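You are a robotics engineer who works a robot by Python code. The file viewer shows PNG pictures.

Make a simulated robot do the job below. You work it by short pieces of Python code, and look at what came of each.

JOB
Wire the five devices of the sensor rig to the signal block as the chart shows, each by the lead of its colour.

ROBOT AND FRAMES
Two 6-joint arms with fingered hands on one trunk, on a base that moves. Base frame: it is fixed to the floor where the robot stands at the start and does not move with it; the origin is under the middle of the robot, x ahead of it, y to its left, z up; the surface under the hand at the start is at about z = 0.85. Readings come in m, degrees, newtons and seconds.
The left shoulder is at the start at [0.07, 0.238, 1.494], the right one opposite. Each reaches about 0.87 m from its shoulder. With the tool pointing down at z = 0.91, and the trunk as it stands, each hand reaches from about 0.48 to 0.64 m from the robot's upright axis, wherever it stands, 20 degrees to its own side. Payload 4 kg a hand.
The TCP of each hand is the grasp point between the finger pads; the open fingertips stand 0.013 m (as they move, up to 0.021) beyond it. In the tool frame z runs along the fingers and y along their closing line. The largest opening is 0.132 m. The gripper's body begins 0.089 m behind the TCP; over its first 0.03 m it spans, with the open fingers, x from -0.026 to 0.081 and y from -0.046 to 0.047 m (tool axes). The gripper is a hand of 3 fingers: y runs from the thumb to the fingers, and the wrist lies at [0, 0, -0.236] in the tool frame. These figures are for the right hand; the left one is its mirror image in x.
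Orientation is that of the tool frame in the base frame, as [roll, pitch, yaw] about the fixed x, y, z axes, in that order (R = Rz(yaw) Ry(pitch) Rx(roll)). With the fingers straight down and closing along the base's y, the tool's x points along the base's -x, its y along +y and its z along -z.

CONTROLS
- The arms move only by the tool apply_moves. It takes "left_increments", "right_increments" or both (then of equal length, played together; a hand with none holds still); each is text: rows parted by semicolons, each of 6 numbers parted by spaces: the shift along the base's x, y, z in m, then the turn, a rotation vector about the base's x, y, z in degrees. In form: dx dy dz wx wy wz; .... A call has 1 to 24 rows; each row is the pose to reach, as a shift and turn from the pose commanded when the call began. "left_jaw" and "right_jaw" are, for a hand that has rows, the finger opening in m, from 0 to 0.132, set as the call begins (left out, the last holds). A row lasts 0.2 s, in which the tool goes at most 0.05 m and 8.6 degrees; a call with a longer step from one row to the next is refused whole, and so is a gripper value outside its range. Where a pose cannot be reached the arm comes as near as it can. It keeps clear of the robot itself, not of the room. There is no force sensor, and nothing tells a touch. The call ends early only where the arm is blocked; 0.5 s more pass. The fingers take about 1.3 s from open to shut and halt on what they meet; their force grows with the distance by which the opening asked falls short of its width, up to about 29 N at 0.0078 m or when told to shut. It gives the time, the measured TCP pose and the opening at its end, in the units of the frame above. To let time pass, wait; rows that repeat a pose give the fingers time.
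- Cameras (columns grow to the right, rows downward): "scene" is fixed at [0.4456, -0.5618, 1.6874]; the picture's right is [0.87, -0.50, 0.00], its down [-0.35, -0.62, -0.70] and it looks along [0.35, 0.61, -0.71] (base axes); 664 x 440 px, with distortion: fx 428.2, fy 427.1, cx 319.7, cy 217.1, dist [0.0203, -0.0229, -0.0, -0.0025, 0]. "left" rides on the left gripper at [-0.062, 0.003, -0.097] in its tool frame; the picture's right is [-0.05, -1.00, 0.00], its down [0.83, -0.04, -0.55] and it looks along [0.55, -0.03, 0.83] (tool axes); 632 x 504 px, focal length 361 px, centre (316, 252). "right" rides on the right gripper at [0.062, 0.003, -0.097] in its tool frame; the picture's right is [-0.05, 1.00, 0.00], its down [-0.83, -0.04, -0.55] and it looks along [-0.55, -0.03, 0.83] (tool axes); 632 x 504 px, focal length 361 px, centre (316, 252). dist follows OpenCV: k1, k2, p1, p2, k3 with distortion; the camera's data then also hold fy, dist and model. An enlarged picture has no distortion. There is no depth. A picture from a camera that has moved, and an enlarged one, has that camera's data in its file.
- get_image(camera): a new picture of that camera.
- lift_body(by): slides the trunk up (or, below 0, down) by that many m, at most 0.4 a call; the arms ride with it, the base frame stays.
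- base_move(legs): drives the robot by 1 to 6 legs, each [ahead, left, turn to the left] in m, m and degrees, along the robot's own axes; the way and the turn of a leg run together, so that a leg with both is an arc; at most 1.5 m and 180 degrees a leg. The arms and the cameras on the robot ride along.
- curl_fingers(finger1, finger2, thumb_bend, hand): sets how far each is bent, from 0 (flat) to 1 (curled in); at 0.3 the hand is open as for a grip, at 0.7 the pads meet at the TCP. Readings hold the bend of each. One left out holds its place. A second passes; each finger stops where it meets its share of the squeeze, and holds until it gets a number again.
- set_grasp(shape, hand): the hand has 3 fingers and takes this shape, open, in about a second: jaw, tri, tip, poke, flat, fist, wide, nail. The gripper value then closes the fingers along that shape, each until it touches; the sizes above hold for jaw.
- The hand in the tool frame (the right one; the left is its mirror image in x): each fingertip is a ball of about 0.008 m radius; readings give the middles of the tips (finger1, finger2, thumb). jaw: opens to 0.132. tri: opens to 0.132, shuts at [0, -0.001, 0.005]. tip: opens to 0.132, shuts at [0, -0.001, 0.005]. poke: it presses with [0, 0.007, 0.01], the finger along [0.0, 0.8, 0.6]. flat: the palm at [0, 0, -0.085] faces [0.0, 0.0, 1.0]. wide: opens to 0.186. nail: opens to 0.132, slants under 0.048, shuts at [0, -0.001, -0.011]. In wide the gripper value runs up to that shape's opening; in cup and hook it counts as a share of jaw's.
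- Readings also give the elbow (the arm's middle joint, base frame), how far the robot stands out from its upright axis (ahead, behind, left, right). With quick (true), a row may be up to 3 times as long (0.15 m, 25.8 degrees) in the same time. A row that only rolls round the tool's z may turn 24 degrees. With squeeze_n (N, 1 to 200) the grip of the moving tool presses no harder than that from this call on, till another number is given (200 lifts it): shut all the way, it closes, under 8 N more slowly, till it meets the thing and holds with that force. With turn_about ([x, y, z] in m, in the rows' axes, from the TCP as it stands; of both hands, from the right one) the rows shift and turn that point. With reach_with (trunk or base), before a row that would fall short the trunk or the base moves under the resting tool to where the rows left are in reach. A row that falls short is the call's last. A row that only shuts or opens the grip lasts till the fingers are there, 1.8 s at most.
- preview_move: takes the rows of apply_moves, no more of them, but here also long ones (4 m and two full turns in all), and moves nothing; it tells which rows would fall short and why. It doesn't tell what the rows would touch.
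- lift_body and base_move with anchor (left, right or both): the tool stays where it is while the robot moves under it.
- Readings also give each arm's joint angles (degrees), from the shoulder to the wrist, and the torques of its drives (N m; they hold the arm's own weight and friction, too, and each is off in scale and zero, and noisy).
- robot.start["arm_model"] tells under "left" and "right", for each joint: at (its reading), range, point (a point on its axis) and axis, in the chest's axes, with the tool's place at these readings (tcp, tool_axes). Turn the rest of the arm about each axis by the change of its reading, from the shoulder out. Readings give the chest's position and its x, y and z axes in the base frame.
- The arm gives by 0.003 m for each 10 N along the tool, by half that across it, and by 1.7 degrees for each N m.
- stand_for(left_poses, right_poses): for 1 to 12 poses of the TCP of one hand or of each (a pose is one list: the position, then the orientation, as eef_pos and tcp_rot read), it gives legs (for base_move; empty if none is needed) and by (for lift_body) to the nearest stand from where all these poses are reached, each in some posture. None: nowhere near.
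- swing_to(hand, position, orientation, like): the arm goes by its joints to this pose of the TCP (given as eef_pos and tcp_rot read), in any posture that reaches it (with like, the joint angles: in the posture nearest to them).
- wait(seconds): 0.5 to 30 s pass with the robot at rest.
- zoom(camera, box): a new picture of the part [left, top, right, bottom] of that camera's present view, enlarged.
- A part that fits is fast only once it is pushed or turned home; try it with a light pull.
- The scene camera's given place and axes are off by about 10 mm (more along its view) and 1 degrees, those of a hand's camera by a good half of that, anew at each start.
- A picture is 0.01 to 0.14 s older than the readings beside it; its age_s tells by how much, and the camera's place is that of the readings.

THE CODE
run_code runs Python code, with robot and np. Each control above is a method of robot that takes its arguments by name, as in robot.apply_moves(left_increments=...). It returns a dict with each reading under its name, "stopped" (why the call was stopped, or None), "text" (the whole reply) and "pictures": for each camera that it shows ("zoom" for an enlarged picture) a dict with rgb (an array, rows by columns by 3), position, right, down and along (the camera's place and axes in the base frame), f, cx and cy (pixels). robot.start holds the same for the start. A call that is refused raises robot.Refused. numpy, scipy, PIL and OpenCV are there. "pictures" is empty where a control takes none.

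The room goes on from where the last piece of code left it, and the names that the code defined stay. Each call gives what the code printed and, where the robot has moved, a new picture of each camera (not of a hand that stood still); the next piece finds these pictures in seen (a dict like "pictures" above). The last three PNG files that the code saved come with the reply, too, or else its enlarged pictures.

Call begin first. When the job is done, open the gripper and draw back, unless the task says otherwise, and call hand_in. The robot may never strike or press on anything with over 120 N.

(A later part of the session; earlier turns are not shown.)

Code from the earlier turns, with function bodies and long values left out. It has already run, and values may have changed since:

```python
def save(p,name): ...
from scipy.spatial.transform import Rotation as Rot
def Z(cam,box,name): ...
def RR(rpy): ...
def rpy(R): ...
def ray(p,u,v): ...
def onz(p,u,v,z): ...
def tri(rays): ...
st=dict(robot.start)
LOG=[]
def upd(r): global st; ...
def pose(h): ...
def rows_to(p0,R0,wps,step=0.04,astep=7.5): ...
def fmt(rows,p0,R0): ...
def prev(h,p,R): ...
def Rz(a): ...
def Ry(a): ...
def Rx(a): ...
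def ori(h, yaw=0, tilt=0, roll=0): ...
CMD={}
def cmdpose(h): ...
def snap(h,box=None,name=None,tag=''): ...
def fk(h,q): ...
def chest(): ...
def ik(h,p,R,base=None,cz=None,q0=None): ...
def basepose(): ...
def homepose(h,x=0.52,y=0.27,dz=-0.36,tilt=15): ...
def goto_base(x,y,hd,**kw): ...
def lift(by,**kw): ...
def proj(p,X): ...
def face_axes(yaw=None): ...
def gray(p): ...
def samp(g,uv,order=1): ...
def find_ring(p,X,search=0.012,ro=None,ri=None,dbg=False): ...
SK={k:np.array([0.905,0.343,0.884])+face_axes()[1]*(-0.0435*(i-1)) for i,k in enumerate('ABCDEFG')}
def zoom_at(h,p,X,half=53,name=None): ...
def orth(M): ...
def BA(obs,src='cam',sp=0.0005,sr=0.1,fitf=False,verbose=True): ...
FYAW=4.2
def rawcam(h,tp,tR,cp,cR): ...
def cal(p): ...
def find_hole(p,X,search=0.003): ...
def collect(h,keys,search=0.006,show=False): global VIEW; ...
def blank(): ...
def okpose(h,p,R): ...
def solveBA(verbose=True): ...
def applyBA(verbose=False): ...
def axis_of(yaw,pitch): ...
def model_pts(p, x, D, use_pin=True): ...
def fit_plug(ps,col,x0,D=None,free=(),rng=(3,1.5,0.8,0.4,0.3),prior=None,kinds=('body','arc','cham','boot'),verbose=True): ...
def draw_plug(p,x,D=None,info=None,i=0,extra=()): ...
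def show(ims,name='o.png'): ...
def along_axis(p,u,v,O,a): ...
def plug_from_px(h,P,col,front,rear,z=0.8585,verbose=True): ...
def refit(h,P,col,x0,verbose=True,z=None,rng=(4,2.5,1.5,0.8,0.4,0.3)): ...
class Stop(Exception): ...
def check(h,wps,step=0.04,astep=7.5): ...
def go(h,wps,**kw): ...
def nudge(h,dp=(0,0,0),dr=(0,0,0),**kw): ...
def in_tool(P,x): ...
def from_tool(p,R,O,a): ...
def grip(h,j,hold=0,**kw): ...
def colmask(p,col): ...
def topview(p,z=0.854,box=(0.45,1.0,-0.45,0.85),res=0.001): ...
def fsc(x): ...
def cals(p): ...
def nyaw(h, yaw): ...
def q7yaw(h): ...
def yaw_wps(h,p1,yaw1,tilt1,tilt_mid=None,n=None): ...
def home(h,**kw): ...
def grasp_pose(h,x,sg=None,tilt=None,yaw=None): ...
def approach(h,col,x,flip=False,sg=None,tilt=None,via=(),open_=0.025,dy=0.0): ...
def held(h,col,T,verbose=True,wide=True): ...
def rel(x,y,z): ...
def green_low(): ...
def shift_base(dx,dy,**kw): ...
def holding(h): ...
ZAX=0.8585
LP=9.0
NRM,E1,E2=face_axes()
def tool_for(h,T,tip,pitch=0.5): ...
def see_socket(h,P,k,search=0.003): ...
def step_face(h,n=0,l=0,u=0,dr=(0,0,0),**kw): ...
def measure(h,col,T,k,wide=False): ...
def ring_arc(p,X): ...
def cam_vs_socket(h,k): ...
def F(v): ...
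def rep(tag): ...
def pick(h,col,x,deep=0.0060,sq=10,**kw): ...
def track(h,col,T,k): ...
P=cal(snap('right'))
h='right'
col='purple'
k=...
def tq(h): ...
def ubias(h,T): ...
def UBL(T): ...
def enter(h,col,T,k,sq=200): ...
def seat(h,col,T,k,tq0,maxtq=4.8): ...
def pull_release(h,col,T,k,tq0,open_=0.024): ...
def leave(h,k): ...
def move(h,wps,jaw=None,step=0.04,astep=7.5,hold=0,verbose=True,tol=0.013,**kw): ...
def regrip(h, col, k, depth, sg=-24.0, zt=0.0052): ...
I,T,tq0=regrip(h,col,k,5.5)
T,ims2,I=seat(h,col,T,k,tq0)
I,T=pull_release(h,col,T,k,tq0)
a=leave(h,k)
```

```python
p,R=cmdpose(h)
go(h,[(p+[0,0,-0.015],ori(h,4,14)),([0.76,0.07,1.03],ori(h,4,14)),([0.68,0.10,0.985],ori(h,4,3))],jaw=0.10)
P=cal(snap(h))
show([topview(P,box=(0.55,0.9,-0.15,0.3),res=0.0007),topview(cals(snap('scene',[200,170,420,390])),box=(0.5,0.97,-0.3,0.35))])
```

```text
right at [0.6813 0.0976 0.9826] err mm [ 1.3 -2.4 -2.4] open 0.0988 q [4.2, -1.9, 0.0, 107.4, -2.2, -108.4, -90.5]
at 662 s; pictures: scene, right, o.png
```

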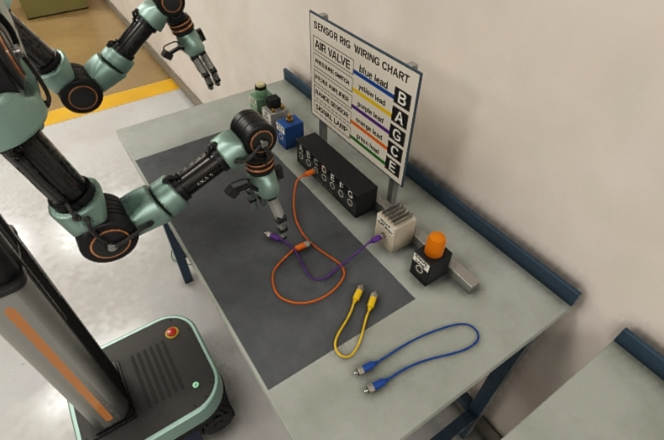

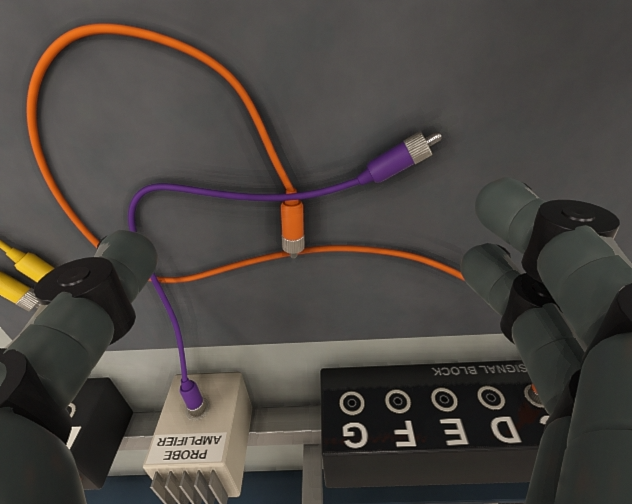

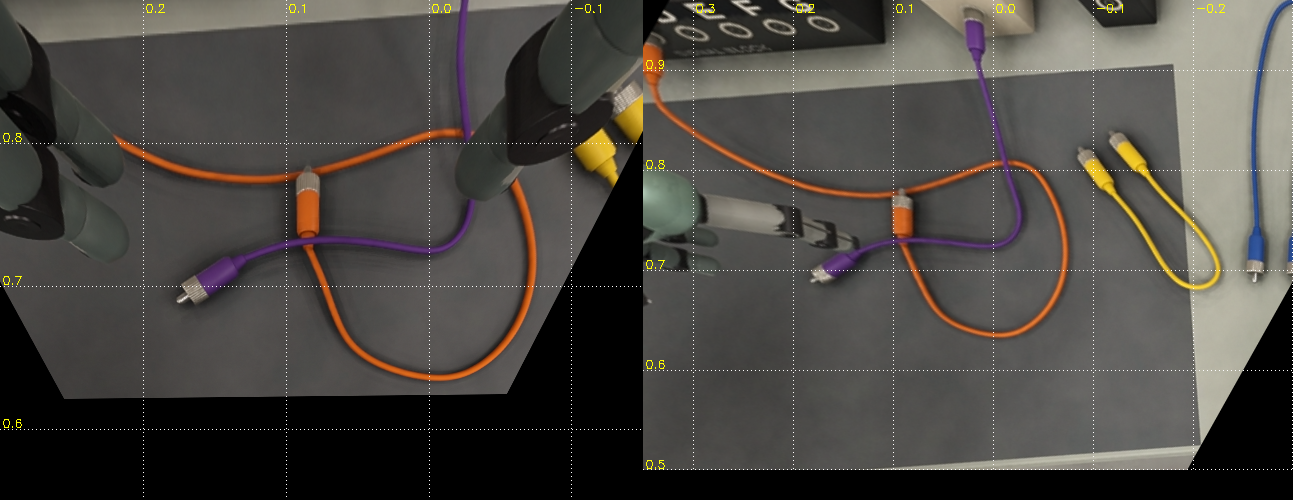

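```python
I=plug_from_px(h,P,'purple',(424,144),(372,172),z=ZAX); xP2=I['x']
def plan(h,x,k,base,cz):
    gp,gR=grasp_pose(h,x); R=ori(h,FYAW,2); ip=SK[k]-NRM*0.012+[0,0,0.007]
    print(base,cz,'above',ik(h,gp+[0,0,0.06],gR,base,cz),'grasp',ik(h,gp,gR,base,cz)[0],'in',ik(h,ip,R,base,cz),'leave',ik(h,ip+[-0.03,0,0.05],R,base,cz))
for b,cz in [([0.235,0.05,-15],1.35),([0.235,0.02,-15],1.38),([0.25,0.0,-12],1.36)]:
    plan('left',xP2,'G',b,cz)
p185=[p for p in LOG if p['cam']=='right' and p['base'][0]<-0.2]
print(len(p185))
show([I['im']])
```

```text
plug [692.51 167.65 857.51 123.9    0.77] sd [0.12 0.06 0.27 0.15 0.29] inl [91] of [91] med [0.014] {}
[0.235, 0.05, -15] 1.35 above (array([   5.,   -8.,  111.,  -11., -115.,   45.]), 18.0) grasp [   4.   -5.  104.   -7. -109.   47.] in (array([ 41.,   2.,  55.,   1., -94., -72.]), 0.0) leave (array([  36.,    1.,   73.,    0., -107.,  -71.]), 0.0)
[0.235, 0.02, -15] 1.38 above (array([   4.,    1.,  109.,   -1., -115.,   49.]), 0.0) grasp [   2.    1.  101.   -1. -104.   49.] in (array([ 40.,   5.,  52.,   3., -90., -74.]), 0.0) leave (array([  33.,    5.,   71.,    4., -103.,  -73.]), 0.0)
[0.25, 0.0, -12] 1.36 above (array([   2.,   -1.,  113.,   -3., -115.,   45.]), 14.5) grasp [   1.   -1.  105.   -2. -108.   45.] in (array([ 38.,   3.,  58.,   2., -95., -76.]), 0.0) leave (array([  33.,    3.,   76.,    2., -107.,  -75.]), 0.0)
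0
at 662 s; pictures: o.png
```

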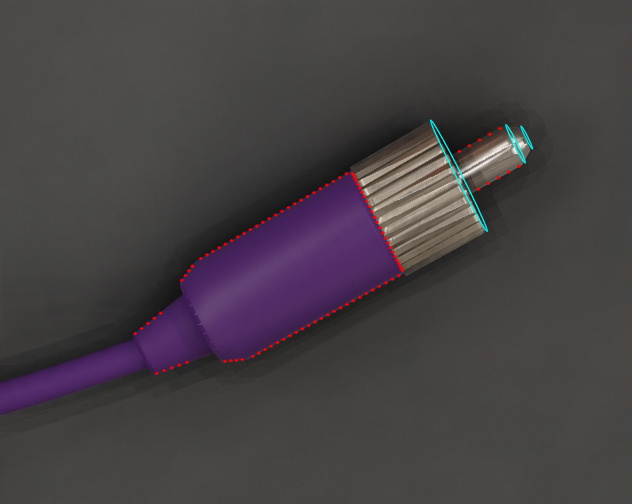

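```python
home('right')
goto_base(0.24,0.01,-15)
lift(1.39-st['chest position'][2])
h='left'; col='purple'; k='G'
gp,gR=grasp_pose(h,xP2)
p,R=cmdpose(h)
go(h,[(np.r_[gp[:2]+[0.04,0],0.95],ori(h,-10,8))]); go(h,yaw_wps(h,gp+[0,0,0.05],xP2[3],2),jaw=0.05)
P=cal(snap(h)); I=refit(h,P,col,xP2,z=ZAX); show([I['im']])
```

```text
right at [0.7598 0.0629 1.0876] err mm [ 0.4 -0.7 -1.4] open 0.0988 q [15.7, 8.0, 0.0, 111.5, 8.6, -111.8, -86.6]
base None [0.2447, 0.0067, -14.8] [0.2464, 0.0085, 1.4489]
lift None [0.2461, 0.0083, 1.3891]
left at [0.7421 0.1483 0.9477] err mm [-3.8 -0.3 -2.3] open 0.0499 q [2.7, 5.4, 0.0, 113.3, 4.9, -107.6, -83.2]
left at [0.7028 0.1501 0.9121] err mm [-3.1  1.5 -2.9] open 0.0499 q [1.5, 2.3, 0.0, 108.5, 1.1, -111.5, 49.0]
plug [689.86 167.58 858.63 123.97   1.6 ] sd [0.04 0.04 0.19 0.06 0.42] inl [81] of [91] med [0.017] {}
at 673 s; pictures: scene, right, left, o.png
```

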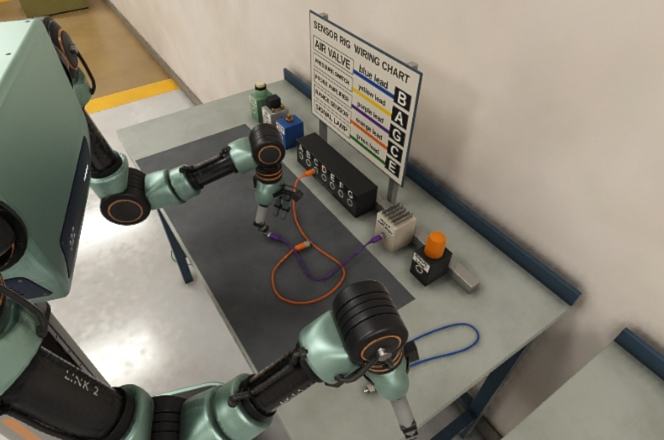

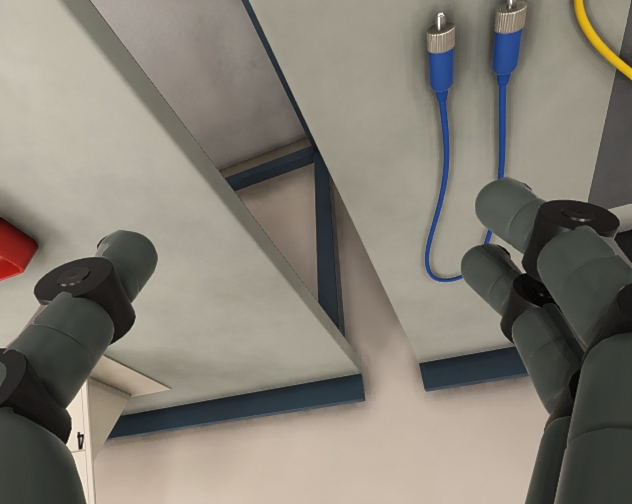

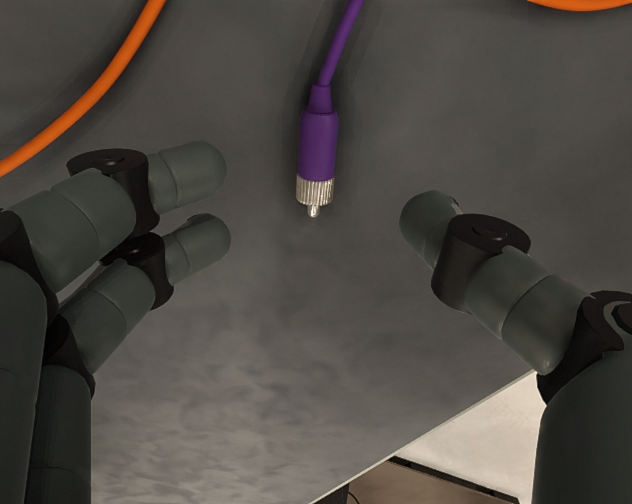

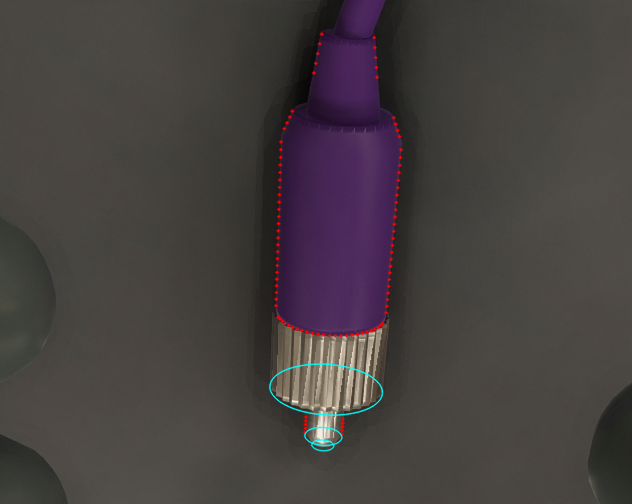

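```python
def follow(T,T0):
    d=(T[0][2]-T0[0][2])*1000
    return -np.clip(0.7*d,-1.0,1.2) if abs(d)>0.45 else 0.0
def enter(h,col,T,k,sq=200):
    grip(h,0.0,squeeze_n=sq,hold=2); ims=[]
    I,T=measure(h,col,T,k,wide=True); e=I['e']
    if abs(I['x'][3]-FYAW)>1.2 or abs(I['x'][4]-0.7)>1.8:
        dr=E2*(-(I['x'][3]-FYAW))+E1*(I['x'][4]-0.7)*0.7
        step_face(h,0,0,0,dr=dr); I,T=measure(h,col,T,k); e=I['e']
    step_face(h,e[0]-7.5,e[1],e[2]-ubias(h,T),step=0.005)
    for att in range(3):
        I,T=measure(h,col,T,k); e=I['e']; T0=T; tq0=tq(h)
        step_face(h,e[0]-2.0,e[1],e[2]-ubias(h,T)-0.2,step=0.003)
        I,T=track(h,col,T,k); ims=[I['sock']]
        l=I['l0'] if np.isfinite(I['l0']) else I['e'][1]*0.5
        navg=(2.0+I['e'][0])/2
        uest=(0.6*(I['n0']-navg)+0.4*I['e'][2]) if np.isfinite(I['n0']) else I['e'][2]
        u=np.clip(0.7*(uest-ubias(h,T)),-1.3,1.3); print('  u est %.2f'%uest)
        n=min(2.6,navg+0.4); ok=False
        for i in range(6):
            step_face(h,n,np.clip(l*0.8,-1.2,1.2),u); holding(h); I,T=track(h,col,T,k); ims.append(I['sock']); n=1.5; l=0; u=follow(T,T0)
            dep=I['n0'] if np.isfinite(I['n0']) else I['e'][0]+1
            if T[0][2]-T0[0][2]>0.002 or abs(I['x'][4])>4.5 or abs(I['x'][3]-FYAW)>3.5: print('plug is being levered'); break
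            if dep<-2.7 and I['e'][0]<-3.2 and abs(tq(h)-tq0)>0.5: ok=True; break
            if abs(tq(h)-tq0)>1.9 and dep>-2.0: print('jam at the face'); break
        if ok or i==5: return True,T,ims,tq0,T0
        step_face(h,-(7.5+max(0,-I['e'][0])+abs(tq(h)-tq0)/0.5),step=0.004); holding(h)
    return False,T,ims,tq0,T0
def seat(h,col,T,k,tq0,T0=None,maxtq=4.8):
    ims=[]; last=None; T0=T0 or T; tl=None
    for i in range(11):
        step_face(h,1.6,0,follow(T,T0)); holding(h); I,T=track(h,col,T,k); ims.append(I['sock'])
        dep=I['n0'] if np.isfinite(I['n0']) else I['e'][0]+1
        f=abs(tq(h)-tq0)
        if T[0][2]-T0[0][2]>0.0025 or abs(I['x'][4])>5: print('slipping'); break
        if dep<-8.7 and last is not None and abs(dep-last)<0.3 and f>2.7: print('at the stop'); break
        if f>maxtq: print('firm'); break
        if st[h+'_joint angles'][3]<20: print('arm stretched'); break
        last=dep
    return T,ims,I
def bring(h,T,k,yaw_from=None,back=0.05,up=0.02):
    p,R=tool_for(h,T,SK[k]-NRM*0.02)
    go(h,yaw_wps(h,p-NRM*back+[0,0,up],FYAW,2)+[(p,R)],step=0.014,astep=6); holding(h)
I,T=pick(h,col,I['x'])
nudge(h,[0,0,0.015])
bring(h,T,k,back=0.04,up=0.015)
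ok,T,ims,tq0,T0=enter(h,col,T,k); print(ok)
if ok:
    T,ims2,I=seat(h,col,T,k,tq0,T0); ims=[ims[0],ims[-1],ims2[-1]]
show(ims[-3:])
```

```text
plug [691.29 167.61 859.16 123.97   1.71] sd [0.03 0.04 0.17 0.06 0.43] inl [82] of [91] med [0.016] {}
plug [691.66 167.65 859.61 123.82   2.15] sd [0.04 0.04 0.15 0.06 0.41] inl [81] of [91] med [0.017] {}
plug [691.52 167.78 859.19 123.83   2.1 ] sd [0.04 0.04 0.16 0.06 0.43] inl [82] of [91] med [0.018] {}
tcp [0.7039 0.1488 0.8666] in tool [22.3521  0.3601  8.2237] [1.     0.0032 0.0001] 0.0244
 deeper: tcp z 0.8647 T [22.7065 -1.1933  6.3782]
 deeper: tcp z 0.8646 T [22.7344 -1.311   6.1579]
plug [692.21 166.64 890.92 127.33   2.76] sd [0.05 0.08 0.2  0.1  0.61] inl [51] of [56] med [0.019] {}
  in tool [22.4339 -1.3709  6.2018] [ 0.9983 -0.0577 -0.0124] open 0.0106
 tips [[-0.0121, 0.0141, 0.0049], [0.0116, 0.0122, 0.0058], [-0.0004, -0.014, 0.0035]]
left at [0.8729 0.1332 0.8954] err mm [ 0.3  1.4 -1.7] open 0.0106 q [30.8, 5.0, 0.0, 65.1, 4.2, -96.0, -76.5]
hole-tip n,l,u [20.49 -1.62  3.23] ring yaw,pitch [-0.3 -1.7] inl [44] T [22.2 -1.2  6.7] | hole-SK [-0.7 -0.1  1. ] r 3.27 69 | ring (np.float64(9.812), 82)
hole-tip n,l,u [20.23 -1.15  3.54] ring yaw,pitch [ 0.2 -0.3] inl [44] T [22.2 -1.2  6.8] | hole-SK [-0.2  0.3  0.5] r 3.25 69 | ring (np.float64(9.746), 83)
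hole-tip n,l,u [7.48 0.4  0.03] ring yaw,pitch [0.2 0.2] inl [45] T [22.3 -1.2  6.7] | hole-SK [-0.4 -0.8  0.9] r 3.26 68 | ring (np.float64(9.785), 79)
t 690.0 read n,l,u [ 1.77  0.26 -0.12] image n0,l 2.30 0.27 yaw,pitch [0.2 0.3] inl [44] T [22.3 -1.1  6.7] lag [ 0.  -0.4  3.5] tq [15.48, 2.03, -0.03, 6.31, 0.17, 0.04]
  u est 0.20
t 690.6 read n,l,u [ 0.87  0.78 -1.63] image n0,l 0.26 0.59 yaw,pitch [0.2 0.9] inl [44] T [22.3 -1.1  6.6] lag [1.4 0.3 2.4] tq [16.03, 1.75, -0.03, 5.97, 0.13, -0.11]
t 691.4 read n,l,u [-0.81  0.36  0.16] image n0,l -0.29 -0.07 yaw,pitch [ 0.1 -0.2] inl [42] T [22.3 -1.2  7. ] lag [ 1.2 -0.1  3.5] tq [16.04, 2.0, -0.04, 6.62, 0.1, 0.07]
t 691.8 read n,l,u [-1.34 -0.21  0.56] image n0,l -0.91 -0.06 yaw,pitch [0.3 0.1] inl [47] T [22.2 -1.2  6.9] lag [ 2.1 -0.6  4.1] tq [16.93, 1.34, 0.05, 6.39, 0.04, 0.4]
t 692.5 read n,l,u [-2.25 -0.46  0.22] image n0,l -1.69 -0.04 yaw,pitch [ 0.5 -0.7] inl [44] T [22.1 -1.3  7.3] lag [ 2.6 -0.7  3.2] tq [18.29, 1.56, -0.02, 6.72, 0.12, 0.73]
t 693.1 read n,l,u [-4.07  0.51 -0.12] image n0,l -2.29 -0.02 yaw,pitch [ 0.2 -0.5] inl [47] T [22.1 -1.2  7.1] lag [2.3 0.1 2.7] tq [18.5, 2.89, -0.02, 6.81, -0.03, 1.02]
t 693.6 read n,l,u [-3.95 -0.29 -0.12] image n0,l -3.62 -0.07 yaw,pitch [0.3 0.4] inl [46] T [22.  -1.2  6.6] lag [ 3.8 -0.6  3.2] tq [19.03, 2.97, 0.0, 6.87, -0.14, 1.38]
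True
t 696.0 read n,l,u [-4.32 -0.3  -0.02] image n0,l -3.94 -0.05 yaw,pitch [0.7 0.8] inl [44] T [21.9 -1.4  6.6] lag [ 5.  -0.4  3.5] tq [19.41, 1.88, -0.02, 7.18, -0.15, 1.78]
t 696.7 read n,l,u [-4.88  0.28 -0.26] image n0,l -4.34 -0.03 yaw,pitch [ 0.5 -0.2] inl [45] T [21.8 -1.3  6.7] lag [5.8 0.1 2.8] tq [20.75, 3.62, 0.0, 7.91, -0.3, 2.36]
t 697.1 read n,l,u [-5.58 -0.63  0.41] image n0,l -5.14 -0.06 yaw,pitch [0.7 0.6] inl [44] T [21.7 -1.4  6.4] lag [ 6.6 -0.7  3.9] tq [21.74, 2.92, -0.03, 8.23, -0.49, 2.95]
t 697.7 read n,l,u [-9.21  0.96 -0.7 ] image n0,l nan nan yaw,pitch [0.6 0.9] inl [45] T [21.8 -1.3  6.4] lag [4.7 0.8 2.9] tq [20.87, 3.76, -0.04, 7.94, -0.4, 2.44]
t 698.3 read n,l,u [-10.01   0.05  -0.68] image n0,l -9.58 -0.03 yaw,pitch [0.5 0.4] inl [43] T [21.7 -1.3  6.5] lag [ 5.4 -0.2  2.7] tq [20.88, 3.81, -0.05, 7.58, -0.4, 2.47]
t 698.7 read n,l,u [-10.18   0.01  -1.01] image n0,l -10.08 -0.03 yaw,pitch [0.5 1.1] inl [44] T [21.7 -1.3  6.2] lag [ 6.8 -0.3  2.8] tq [21.17, 3.93, -0.04, 7.75, -0.43, 2.77]
t 699.0 read n,l,u [-10.84   0.37  -0.78] image n0,l -9.73 -0.04 yaw,pitch [0.3 0.1] inl [45] T [21.6 -1.2  6.6] lag [7.6 0.  2.8] tq [22.66, 4.63, -0.05, 8.58, -0.52, 3.34]
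t 699.5 read n,l,u [-10.39   0.28  -0.37] image n0,l -10.20 -0.02 yaw,pitch [0.2 0.5] inl [43] T [21.4 -1.2  6.4] lag [ 9.5 -0.1  3.4] tq [24.62, 3.65, -0.02, 9.39, -0.66, 4.05]
t 700.0 read n,l,u [-10.32   0.26  -0.18] image n0,l -10.05 -0.03 yaw,pitch [0.3 0.2] inl [43] T [21.3 -1.2  6.4] lag [11.  -0.1  3.5] tq [25.28, 4.99, -0.04, 9.65, -0.72, 4.46]
at the stop
at 700 s; pictures: scene, left, o.png
```

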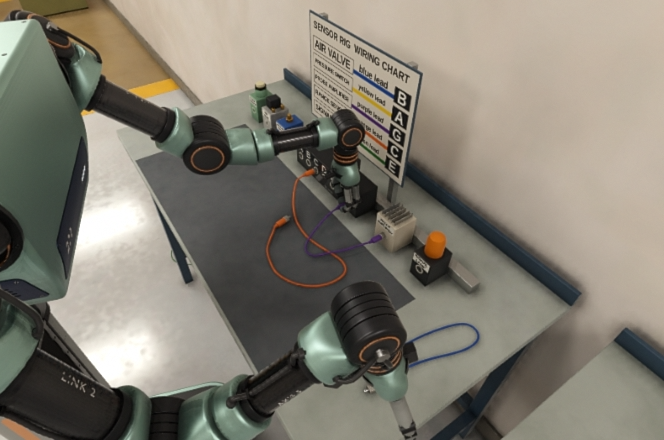

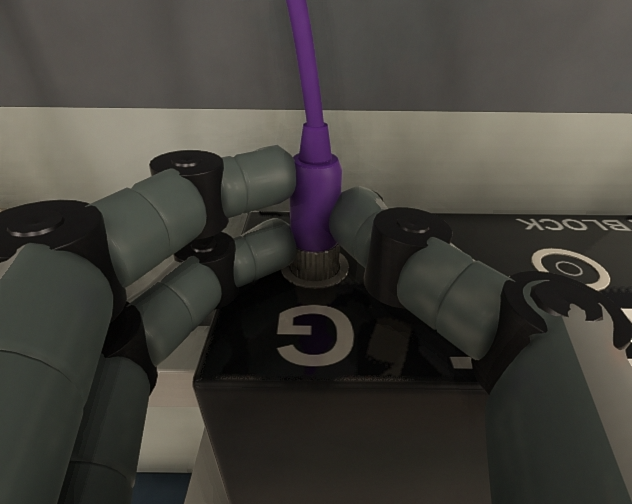

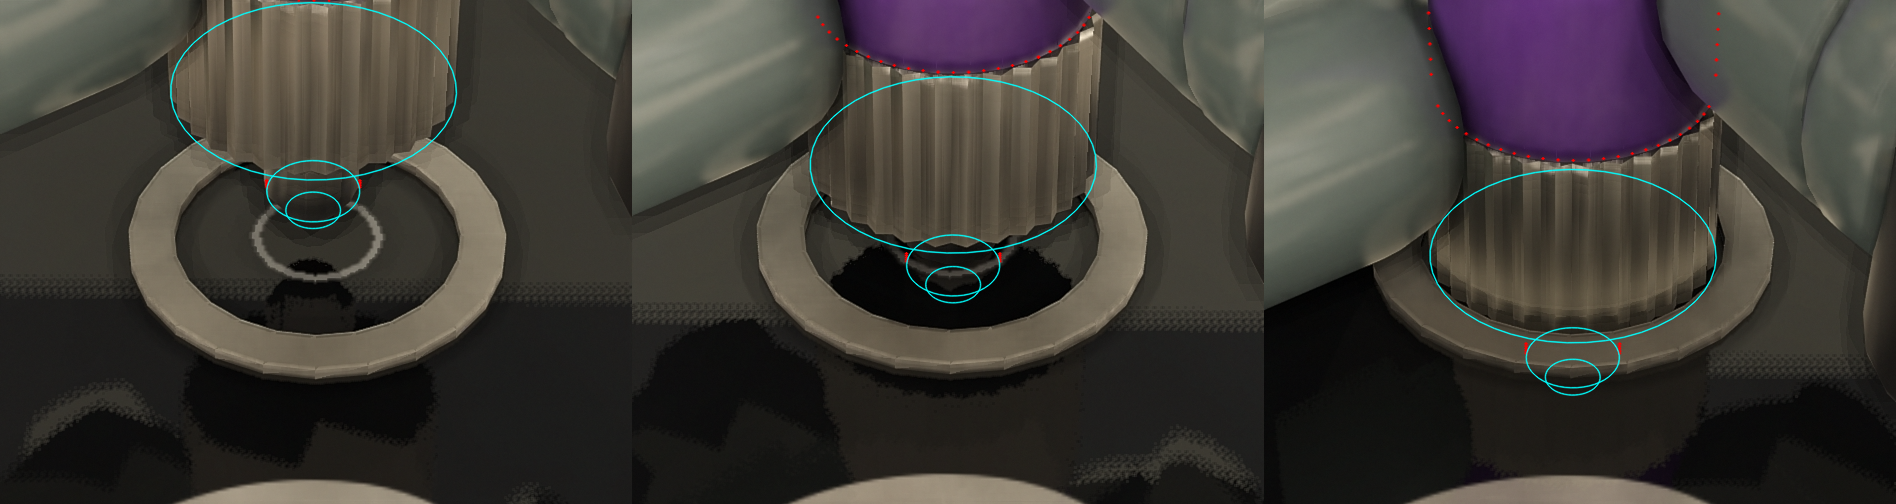

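```python
I,T=pull_release(h,col,T,k,tq0)
a=leave(h,k)
go(h,([0.78,0.19,0.96],ori(h,10,8)),jaw=0.08)
t=topview(cals(snap('scene',[200,150,420,370])),box=(0.5,0.97,-0.3,0.35))
show([a,t])
```

```text
t 700.6 read n,l,u [-10.49   0.57   0.41] image n0,l -9.81 0.03 yaw,pitch [0.1 0.5] inl [43] T [21.7 -1.   6.5] lag [ 2.4 -0.   4.2] tq [20.19, 2.78, 0.0, 8.07, -0.25, 2.03]
t 701.0 read n,l,u [-10.32   0.24   0.32] image n0,l -9.74 -0.00 yaw,pitch [0.1 0.2] inl [44] T [21.9 -1.   6.8] lag [ 1.5 -0.4  3.9] tq [18.81, 1.77, 0.02, 7.65, -0.06, 0.94]
t 701.4 read n,l,u [-10.52   0.65  -0.73] image n0,l -9.76 -0.05 yaw,pitch [0.2 0.3] inl [45] T [22.1 -1.1  7. ] lag [0.3 0.1 2.7] tq [17.79, 0.77, -0.01, 6.97, 0.23, 0.11]
t 701.8 read n,l,u [-10.43   0.61  -0.86] image n0,l -9.78 -0.08 yaw,pitch [0.4 0.2] inl [43] T [22.2 -1.2  7. ] lag [-0.9  0.2  2.6] tq [16.47, -0.13, -0.01, 6.52, 0.52, -0.46]
t 703.8 read n,l,u [-9.96 -0.31  0.47] image n0,l -10.08 0.05 yaw,pitch [0.2 0.2] inl [86] T [23.3 -1.7  8.6] lag [ 1.5 -0.2  2.3] tq [16.31, 2.18, -0.02, 5.85, 0.1, -0.01]
left at [0.778  0.1872 0.9587] err mm [-2.  -2.8 -1.3] open 0.0793 q [8.1, 12.9, 0.0, 107.7, 9.9, -108.2, -62.7]
at 707 s; pictures: scene, left, o.png
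```

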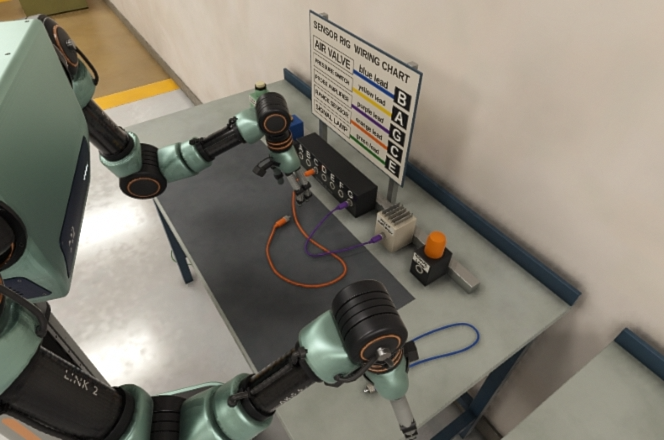

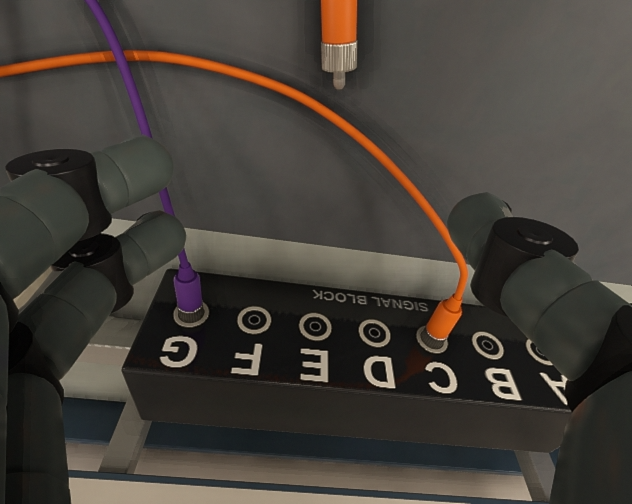

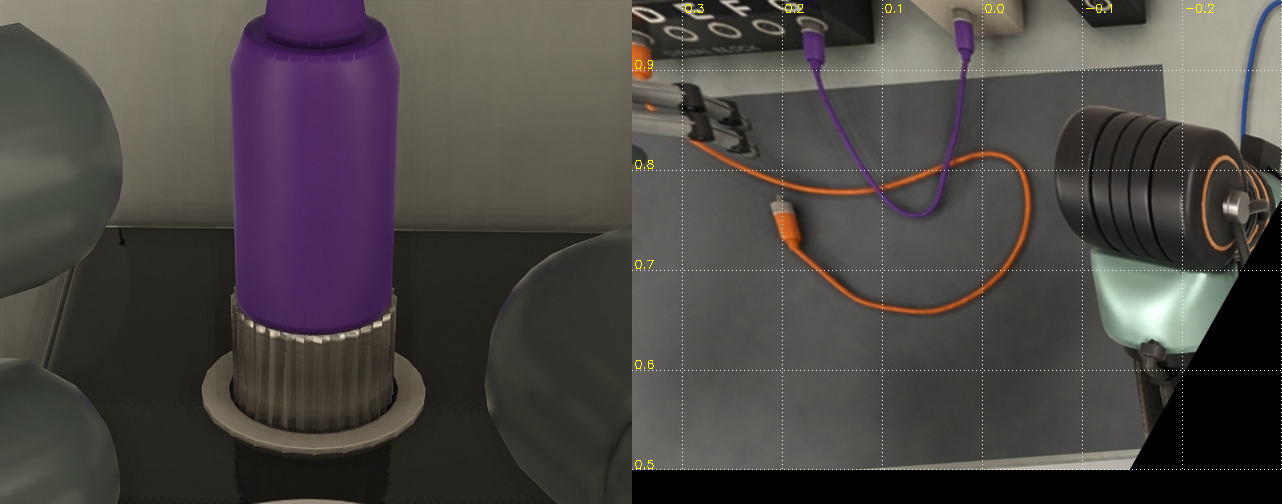

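```python
col='orange'; k='range'
go(h,([0.745,0.195,0.93],ori(h,10,4)),jaw=0.05)
P=cal(snap(h)); m=colmask(P,'orange'); 
x0=np.array([765,199,858.5,12,0.])
S=cals(snap('scene',[240,190,340,256])); 
show([P['rgb'],draw_plug(P,x0)])
plan('left',np.array([800,700,858,4,0]),'range',[0.20,0.43,4],1.39)
```

```text
left at [0.7431 0.1926 0.927 ] err mm [-1.9 -2.4 -3. ] open 0.0482 q [2.6, 13.9, 0.0, 108.5, 12.6, -106.6, -61.4]
[0.2, 0.43, 4] 1.39 above (array([ 32.,  -1.,  68.,  -1., -98., -90.]), 0.0) grasp [ 32.  -1.  56.  -1. -87. -89.] in (array([ 61.,  -1.,  11.,  -1., -68., -88.]), 15.6) leave (array([ 48.,  -1.,  44.,  -1., -90., -89.]), 0.0)
at 708 s; pictures: scene, left, o.png
```

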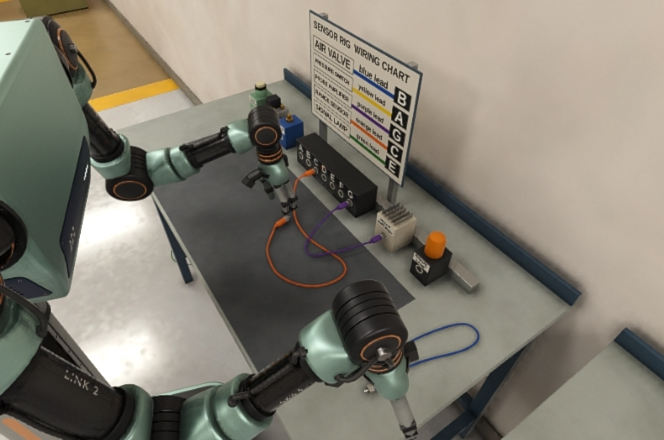

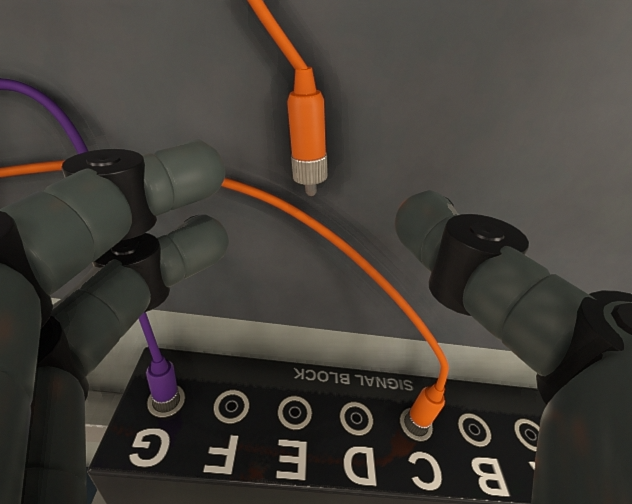

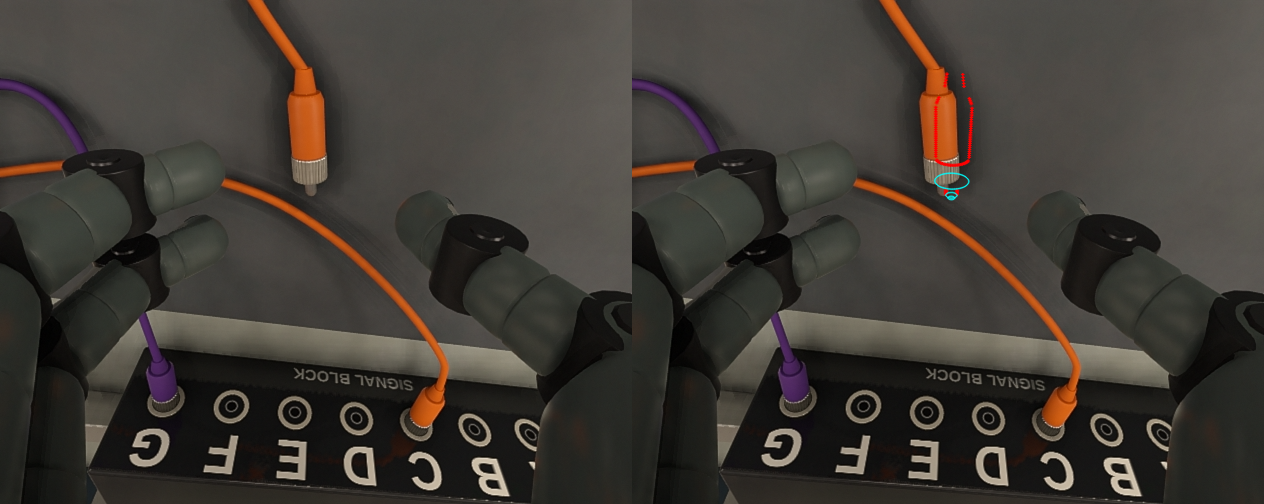

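```python
plan('left',np.array([800,700,858,4,0]),'range',[0.23,0.44,4],1.33)
I=plug_from_px(h,P,col,(310,180),(305,95),z=ZAX)
I,T=pick(h,col,I['x'])
p,R=cmdpose(h)
go(h,(p+[-0.02,0.03,0.01],ori(h,35,3)),step=0.012); holding(h)
shift_base(-0.09,0.08); holding(h)
a=snap('scene')['rgb'][100:340,130:450]
goto_base(basepose()[0],basepose()[1],4); holding(h)
b=snap('scene')['rgb'][100:340,130:450]
print(pose(h)[0])
show([a,b])
```

```text
[0.23, 0.44, 4] 1.33 above (array([  29.,   -3.,   84.,   -3., -111.,  -90.]), 0.0) grasp [  26.   -3.   77.   -2. -102.  -89.] in (array([ 48.,  -2.,  46.,  -2., -92., -88.]), 0.0) leave (array([  42.,   -3.,   66.,   -2., -106.,  -89.]), 0.0)
plug [764.07 194.4  859.54  15.78   1.24] sd [0.05 0.03 0.18 0.06 0.4 ] inl [86] of [90] med [0.008] {}
plug [764.5  193.42 859.12  15.73   1.23] sd [0.05 0.03 0.17 0.05 0.45] inl [85] of [90] med [0.011] {}
plug [763.81 194.53 858.43  15.73   1.17] sd [0.04 0.03 0.15 0.05 0.41] inl [83] of [90] med [0.008] {}
plug [764.22 194.69 860.    15.71   0.99] sd [0.04 0.03 0.14 0.05 0.38] inl [85] of [90] med [0.009] {}
tcp [0.7431 0.1875 0.8674] in tool [21.9619 -1.2741  8.2084] [ 0.9998 -0.0047  0.0215] 0.0244
 deeper: tcp z 0.8644 T [22.5153 -1.6669  7.3094]
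 deeper: tcp z 0.865 T [22.6796 -1.6964  6.5968]
plug [764.08 194.59 891.89  19.32   0.88] sd [0.17 0.05 0.22 0.18 0.7 ] inl [50] of [55] med [0.02] {}
  in tool [22.7818 -1.3555  6.7142] [ 0.9975 -0.0665  0.0245] open 0.0105
 tips [[-0.0118, 0.0137, 0.0056], [0.0122, 0.0131, 0.0061], [-0.0003, -0.0139, 0.0047]]
left at [0.7219 0.2166 0.9077] err mm [-2.  -1.3 -2.5] open 0.0105 q [-1.4, 17.6, 0.0, 108.5, 15.7, -104.8, -35.1]
base None [  0.1575   0.0904 -14.6   ]
base None [0.1589, 0.0898, 3.8] [0.1574, 0.0892, 1.39]
[0.5442 0.4368 0.9078]
at 719 s; pictures: scene, right, left, o.png
```

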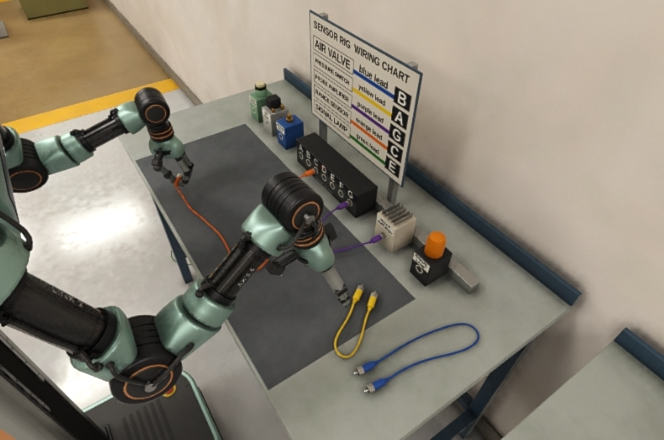

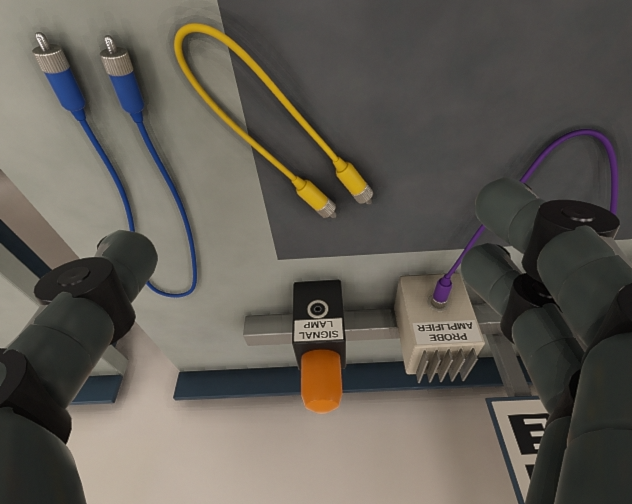

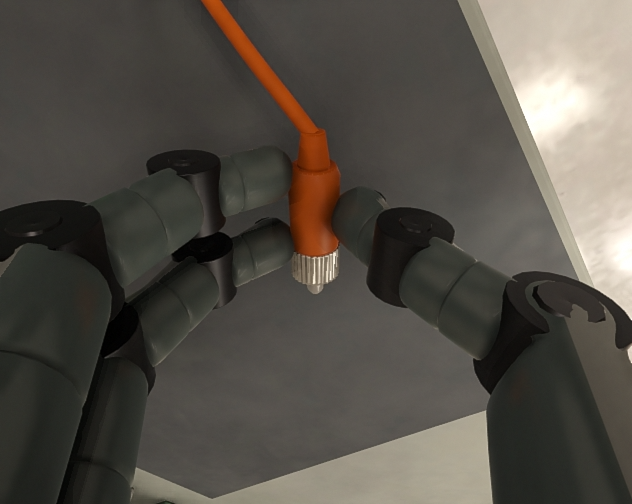

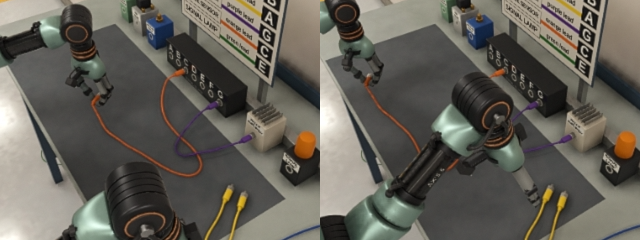

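```python
go(h,yaw_wps(h,rel(0.50,0.27,0.91),20,4),step=0.015); holding(h)
goto_base(0.228,0.44,4); holding(h)
go(h,([0.77,0.70,0.905],ori(h,4,4)),step=0.015)
lift(1.33-st['chest position'][2],anchor='left'); holding(h)
bring(h,T,k,back=0.02,up=0.005)
ok,T,ims,tq0,T0=enter(h,col,T,k); print(ok)
if ok:
    T,ims2,I=seat(h,col,T,k,tq0,T0); ims=[ims[0],ims[-1],ims2[-1]]
show(ims[-3:])
```

```text
left at [0.6397 0.3934 0.9113] err mm [-0.2  1.1  1.3] open 0.0108 q [13.8, 4.9, 0.0, 92.7, 3.5, -102.5, -73.9]
base None [0.2254, 0.4325, 4.1] [0.2266, 0.4363, 1.3896]
left at [0.7705 0.6973 0.9045] err mm [ 0.5 -2.7 -0.5] open 0.0108 q [24.2, -1.8, 0.0, 77.2, -1.5, -97.0, -89.7]
lift None [0.2271, 0.4355, 1.3309]
left at [0.8333 0.6974 0.8951] err mm [ 2.7  1.2 -1.9] open 0.0107 q [40.5, -2.0, 0.0, 59.6, -1.5, -98.3, -92.3]
hole-tip n,l,u [17.13 -2.53  3.  ] ring yaw,pitch [1.8 1. ] inl [47] T [23.2 -2.1  6.5] | hole-SK [-0.7  0.   0.9] r 3.26 69 | ring (np.float64(9.807), 88)
hole-tip n,l,u [18.    0.05  2.57] ring yaw,pitch [-0.2  1. ] inl [46] T [23.2 -2.1  6.5] | hole-SK [-0.8  0.2  0.1] r 3.26 68 | ring (np.float64(9.819), 89)
hole-tip n,l,u [ 6.34 -0.41 -0.54] ring yaw,pitch [-0.1  1. ] inl [46] T [23.2 -2.1  6.5] | hole-SK [-0.2 -0.4  1.2] r 3.24 70 | ring (np.float64(9.749), 77)
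t 732.5 read n,l,u [ 3.83  0.56 -0.86] image n0,l 2.21 0.22 yaw,pitch [-0.1  1.2] inl [46] T [23.2 -2.1  6.4] lag [-0.9  0.2  1.6] tq [17.3, -0.66, -0.02, 6.24, 0.08, -0.09]
  u est -0.77
t 733.1 read n,l,u [ 1.24  0.63 -1.18] image n0,l 0.08 0.40 yaw,pitch [-0.2  1.3] inl [46] T [23.2 -2.1  6.4] lag [-0.8  0.4  0.9] tq [17.43, 0.34, 0.0, 6.21, 0.09, -0.08]
t 733.8 read n,l,u [-1.59  0.26  0.19] image n0,l -0.74 0.05 yaw,pitch [0.1 0.1] inl [47] T [23.3 -2.2  7.3] lag [-2.1  0.2  1.2] tq [18.69, 0.43, 0.01, 6.03, 0.05, 0.18]
t 734.4 read n,l,u [-2.12  0.05 -0.44] image n0,l -1.56 -0.05 yaw,pitch [-0.1 -0.2] inl [45] T [23.2 -2.1  7.4] lag [-1.2 -0.1 -0.1] tq [19.08, 1.01, -0.01, 6.51, -0.11, 0.56]
t 734.9 read n,l,u [-2.3  -0.13  0.34] image n0,l -2.20 -0.02 yaw,pitch [0.2 1.1] inl [45] T [23.3 -1.9  6.6] lag [ 0.2 -0.5  1. ] tq [19.52, 1.14, -0.02, 6.35, -0.13, 0.93]
t 735.4 read n,l,u [-3.08  0.21  0.3 ] image n0,l -2.78 -0.04 yaw,pitch [0.1 1. ] inl [44] T [23.3 -1.9  6.6] lag [ 0.9 -0.2  0.9] tq [20.0, 1.25, 0.0, 6.55, -0.18, 1.19]
t 736.0 read n,l,u [-3.46  0.93  0.09] image n0,l -3.50 -0.04 yaw,pitch [-0.1  0.5] inl [44] T [23.2 -1.8  6.8] lag [1.9 0.4 0.4] tq [21.02, 1.35, -0.08, 7.01, -0.22, 1.41]
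True
t 736.4 read n,l,u [-5.04  0.38 -0.79] image n0,l -4.50 0.01 yaw,pitch [0. 1.] inl [44] T [23.1 -1.8  6.6] lag [ 1.8 -0.1 -0.3] tq [21.46, 0.59, -0.04, 7.49, -0.3, 2.05]
t 736.8 read n,l,u [-6.1  -0.6  -0.01] image n0,l -4.85 -0.01 yaw,pitch [0.4 0.4] inl [43] T [23.  -2.   6.8] lag [ 2.2 -0.8  0.2] tq [22.52, 0.18, -0.04, 7.82, -0.18, 2.57]
t 737.1 read n,l,u [-6.06  0.27 -0.31] image n0,l -5.39 0.01 yaw,pitch [0.2 1.2] inl [44] T [22.9 -1.9  6.4] lag [ 3.8 -0.1  0.3] tq [22.56, 1.28, -0.05, 8.27, -0.15, 2.85]
t 737.8 read n,l,u [-9.91 -0.01 -0.39] image n0,l -9.16 -0.07 yaw,pitch [0.8 1.7] inl [44] T [23.  -2.1  6.3] lag [1.6 0.  0.5] tq [21.48, -0.11, -0.03, 7.88, -0.02, 2.38]
t 738.2 read n,l,u [-10.64  -0.12  -0.33] image n0,l -9.77 -0.11 yaw,pitch [0.7 1.5] inl [42] T [22.9 -2.1  6.4] lag [ 2.4 -0.1  0.4] tq [22.57, -0.3, -0.05, 8.01, -0.09, 2.89]
t 738.7 read n,l,u [-10.    -0.     0.14] image n0,l -9.78 -0.03 yaw,pitch [0.1 1.6] inl [43] T [22.7 -1.8  6.3] lag [ 4.4 -0.4  1. ] tq [23.15, 1.9, -0.02, 8.19, -0.32, 3.48]
at the stop
at 739 s; pictures: scene, right, left, o.png
```

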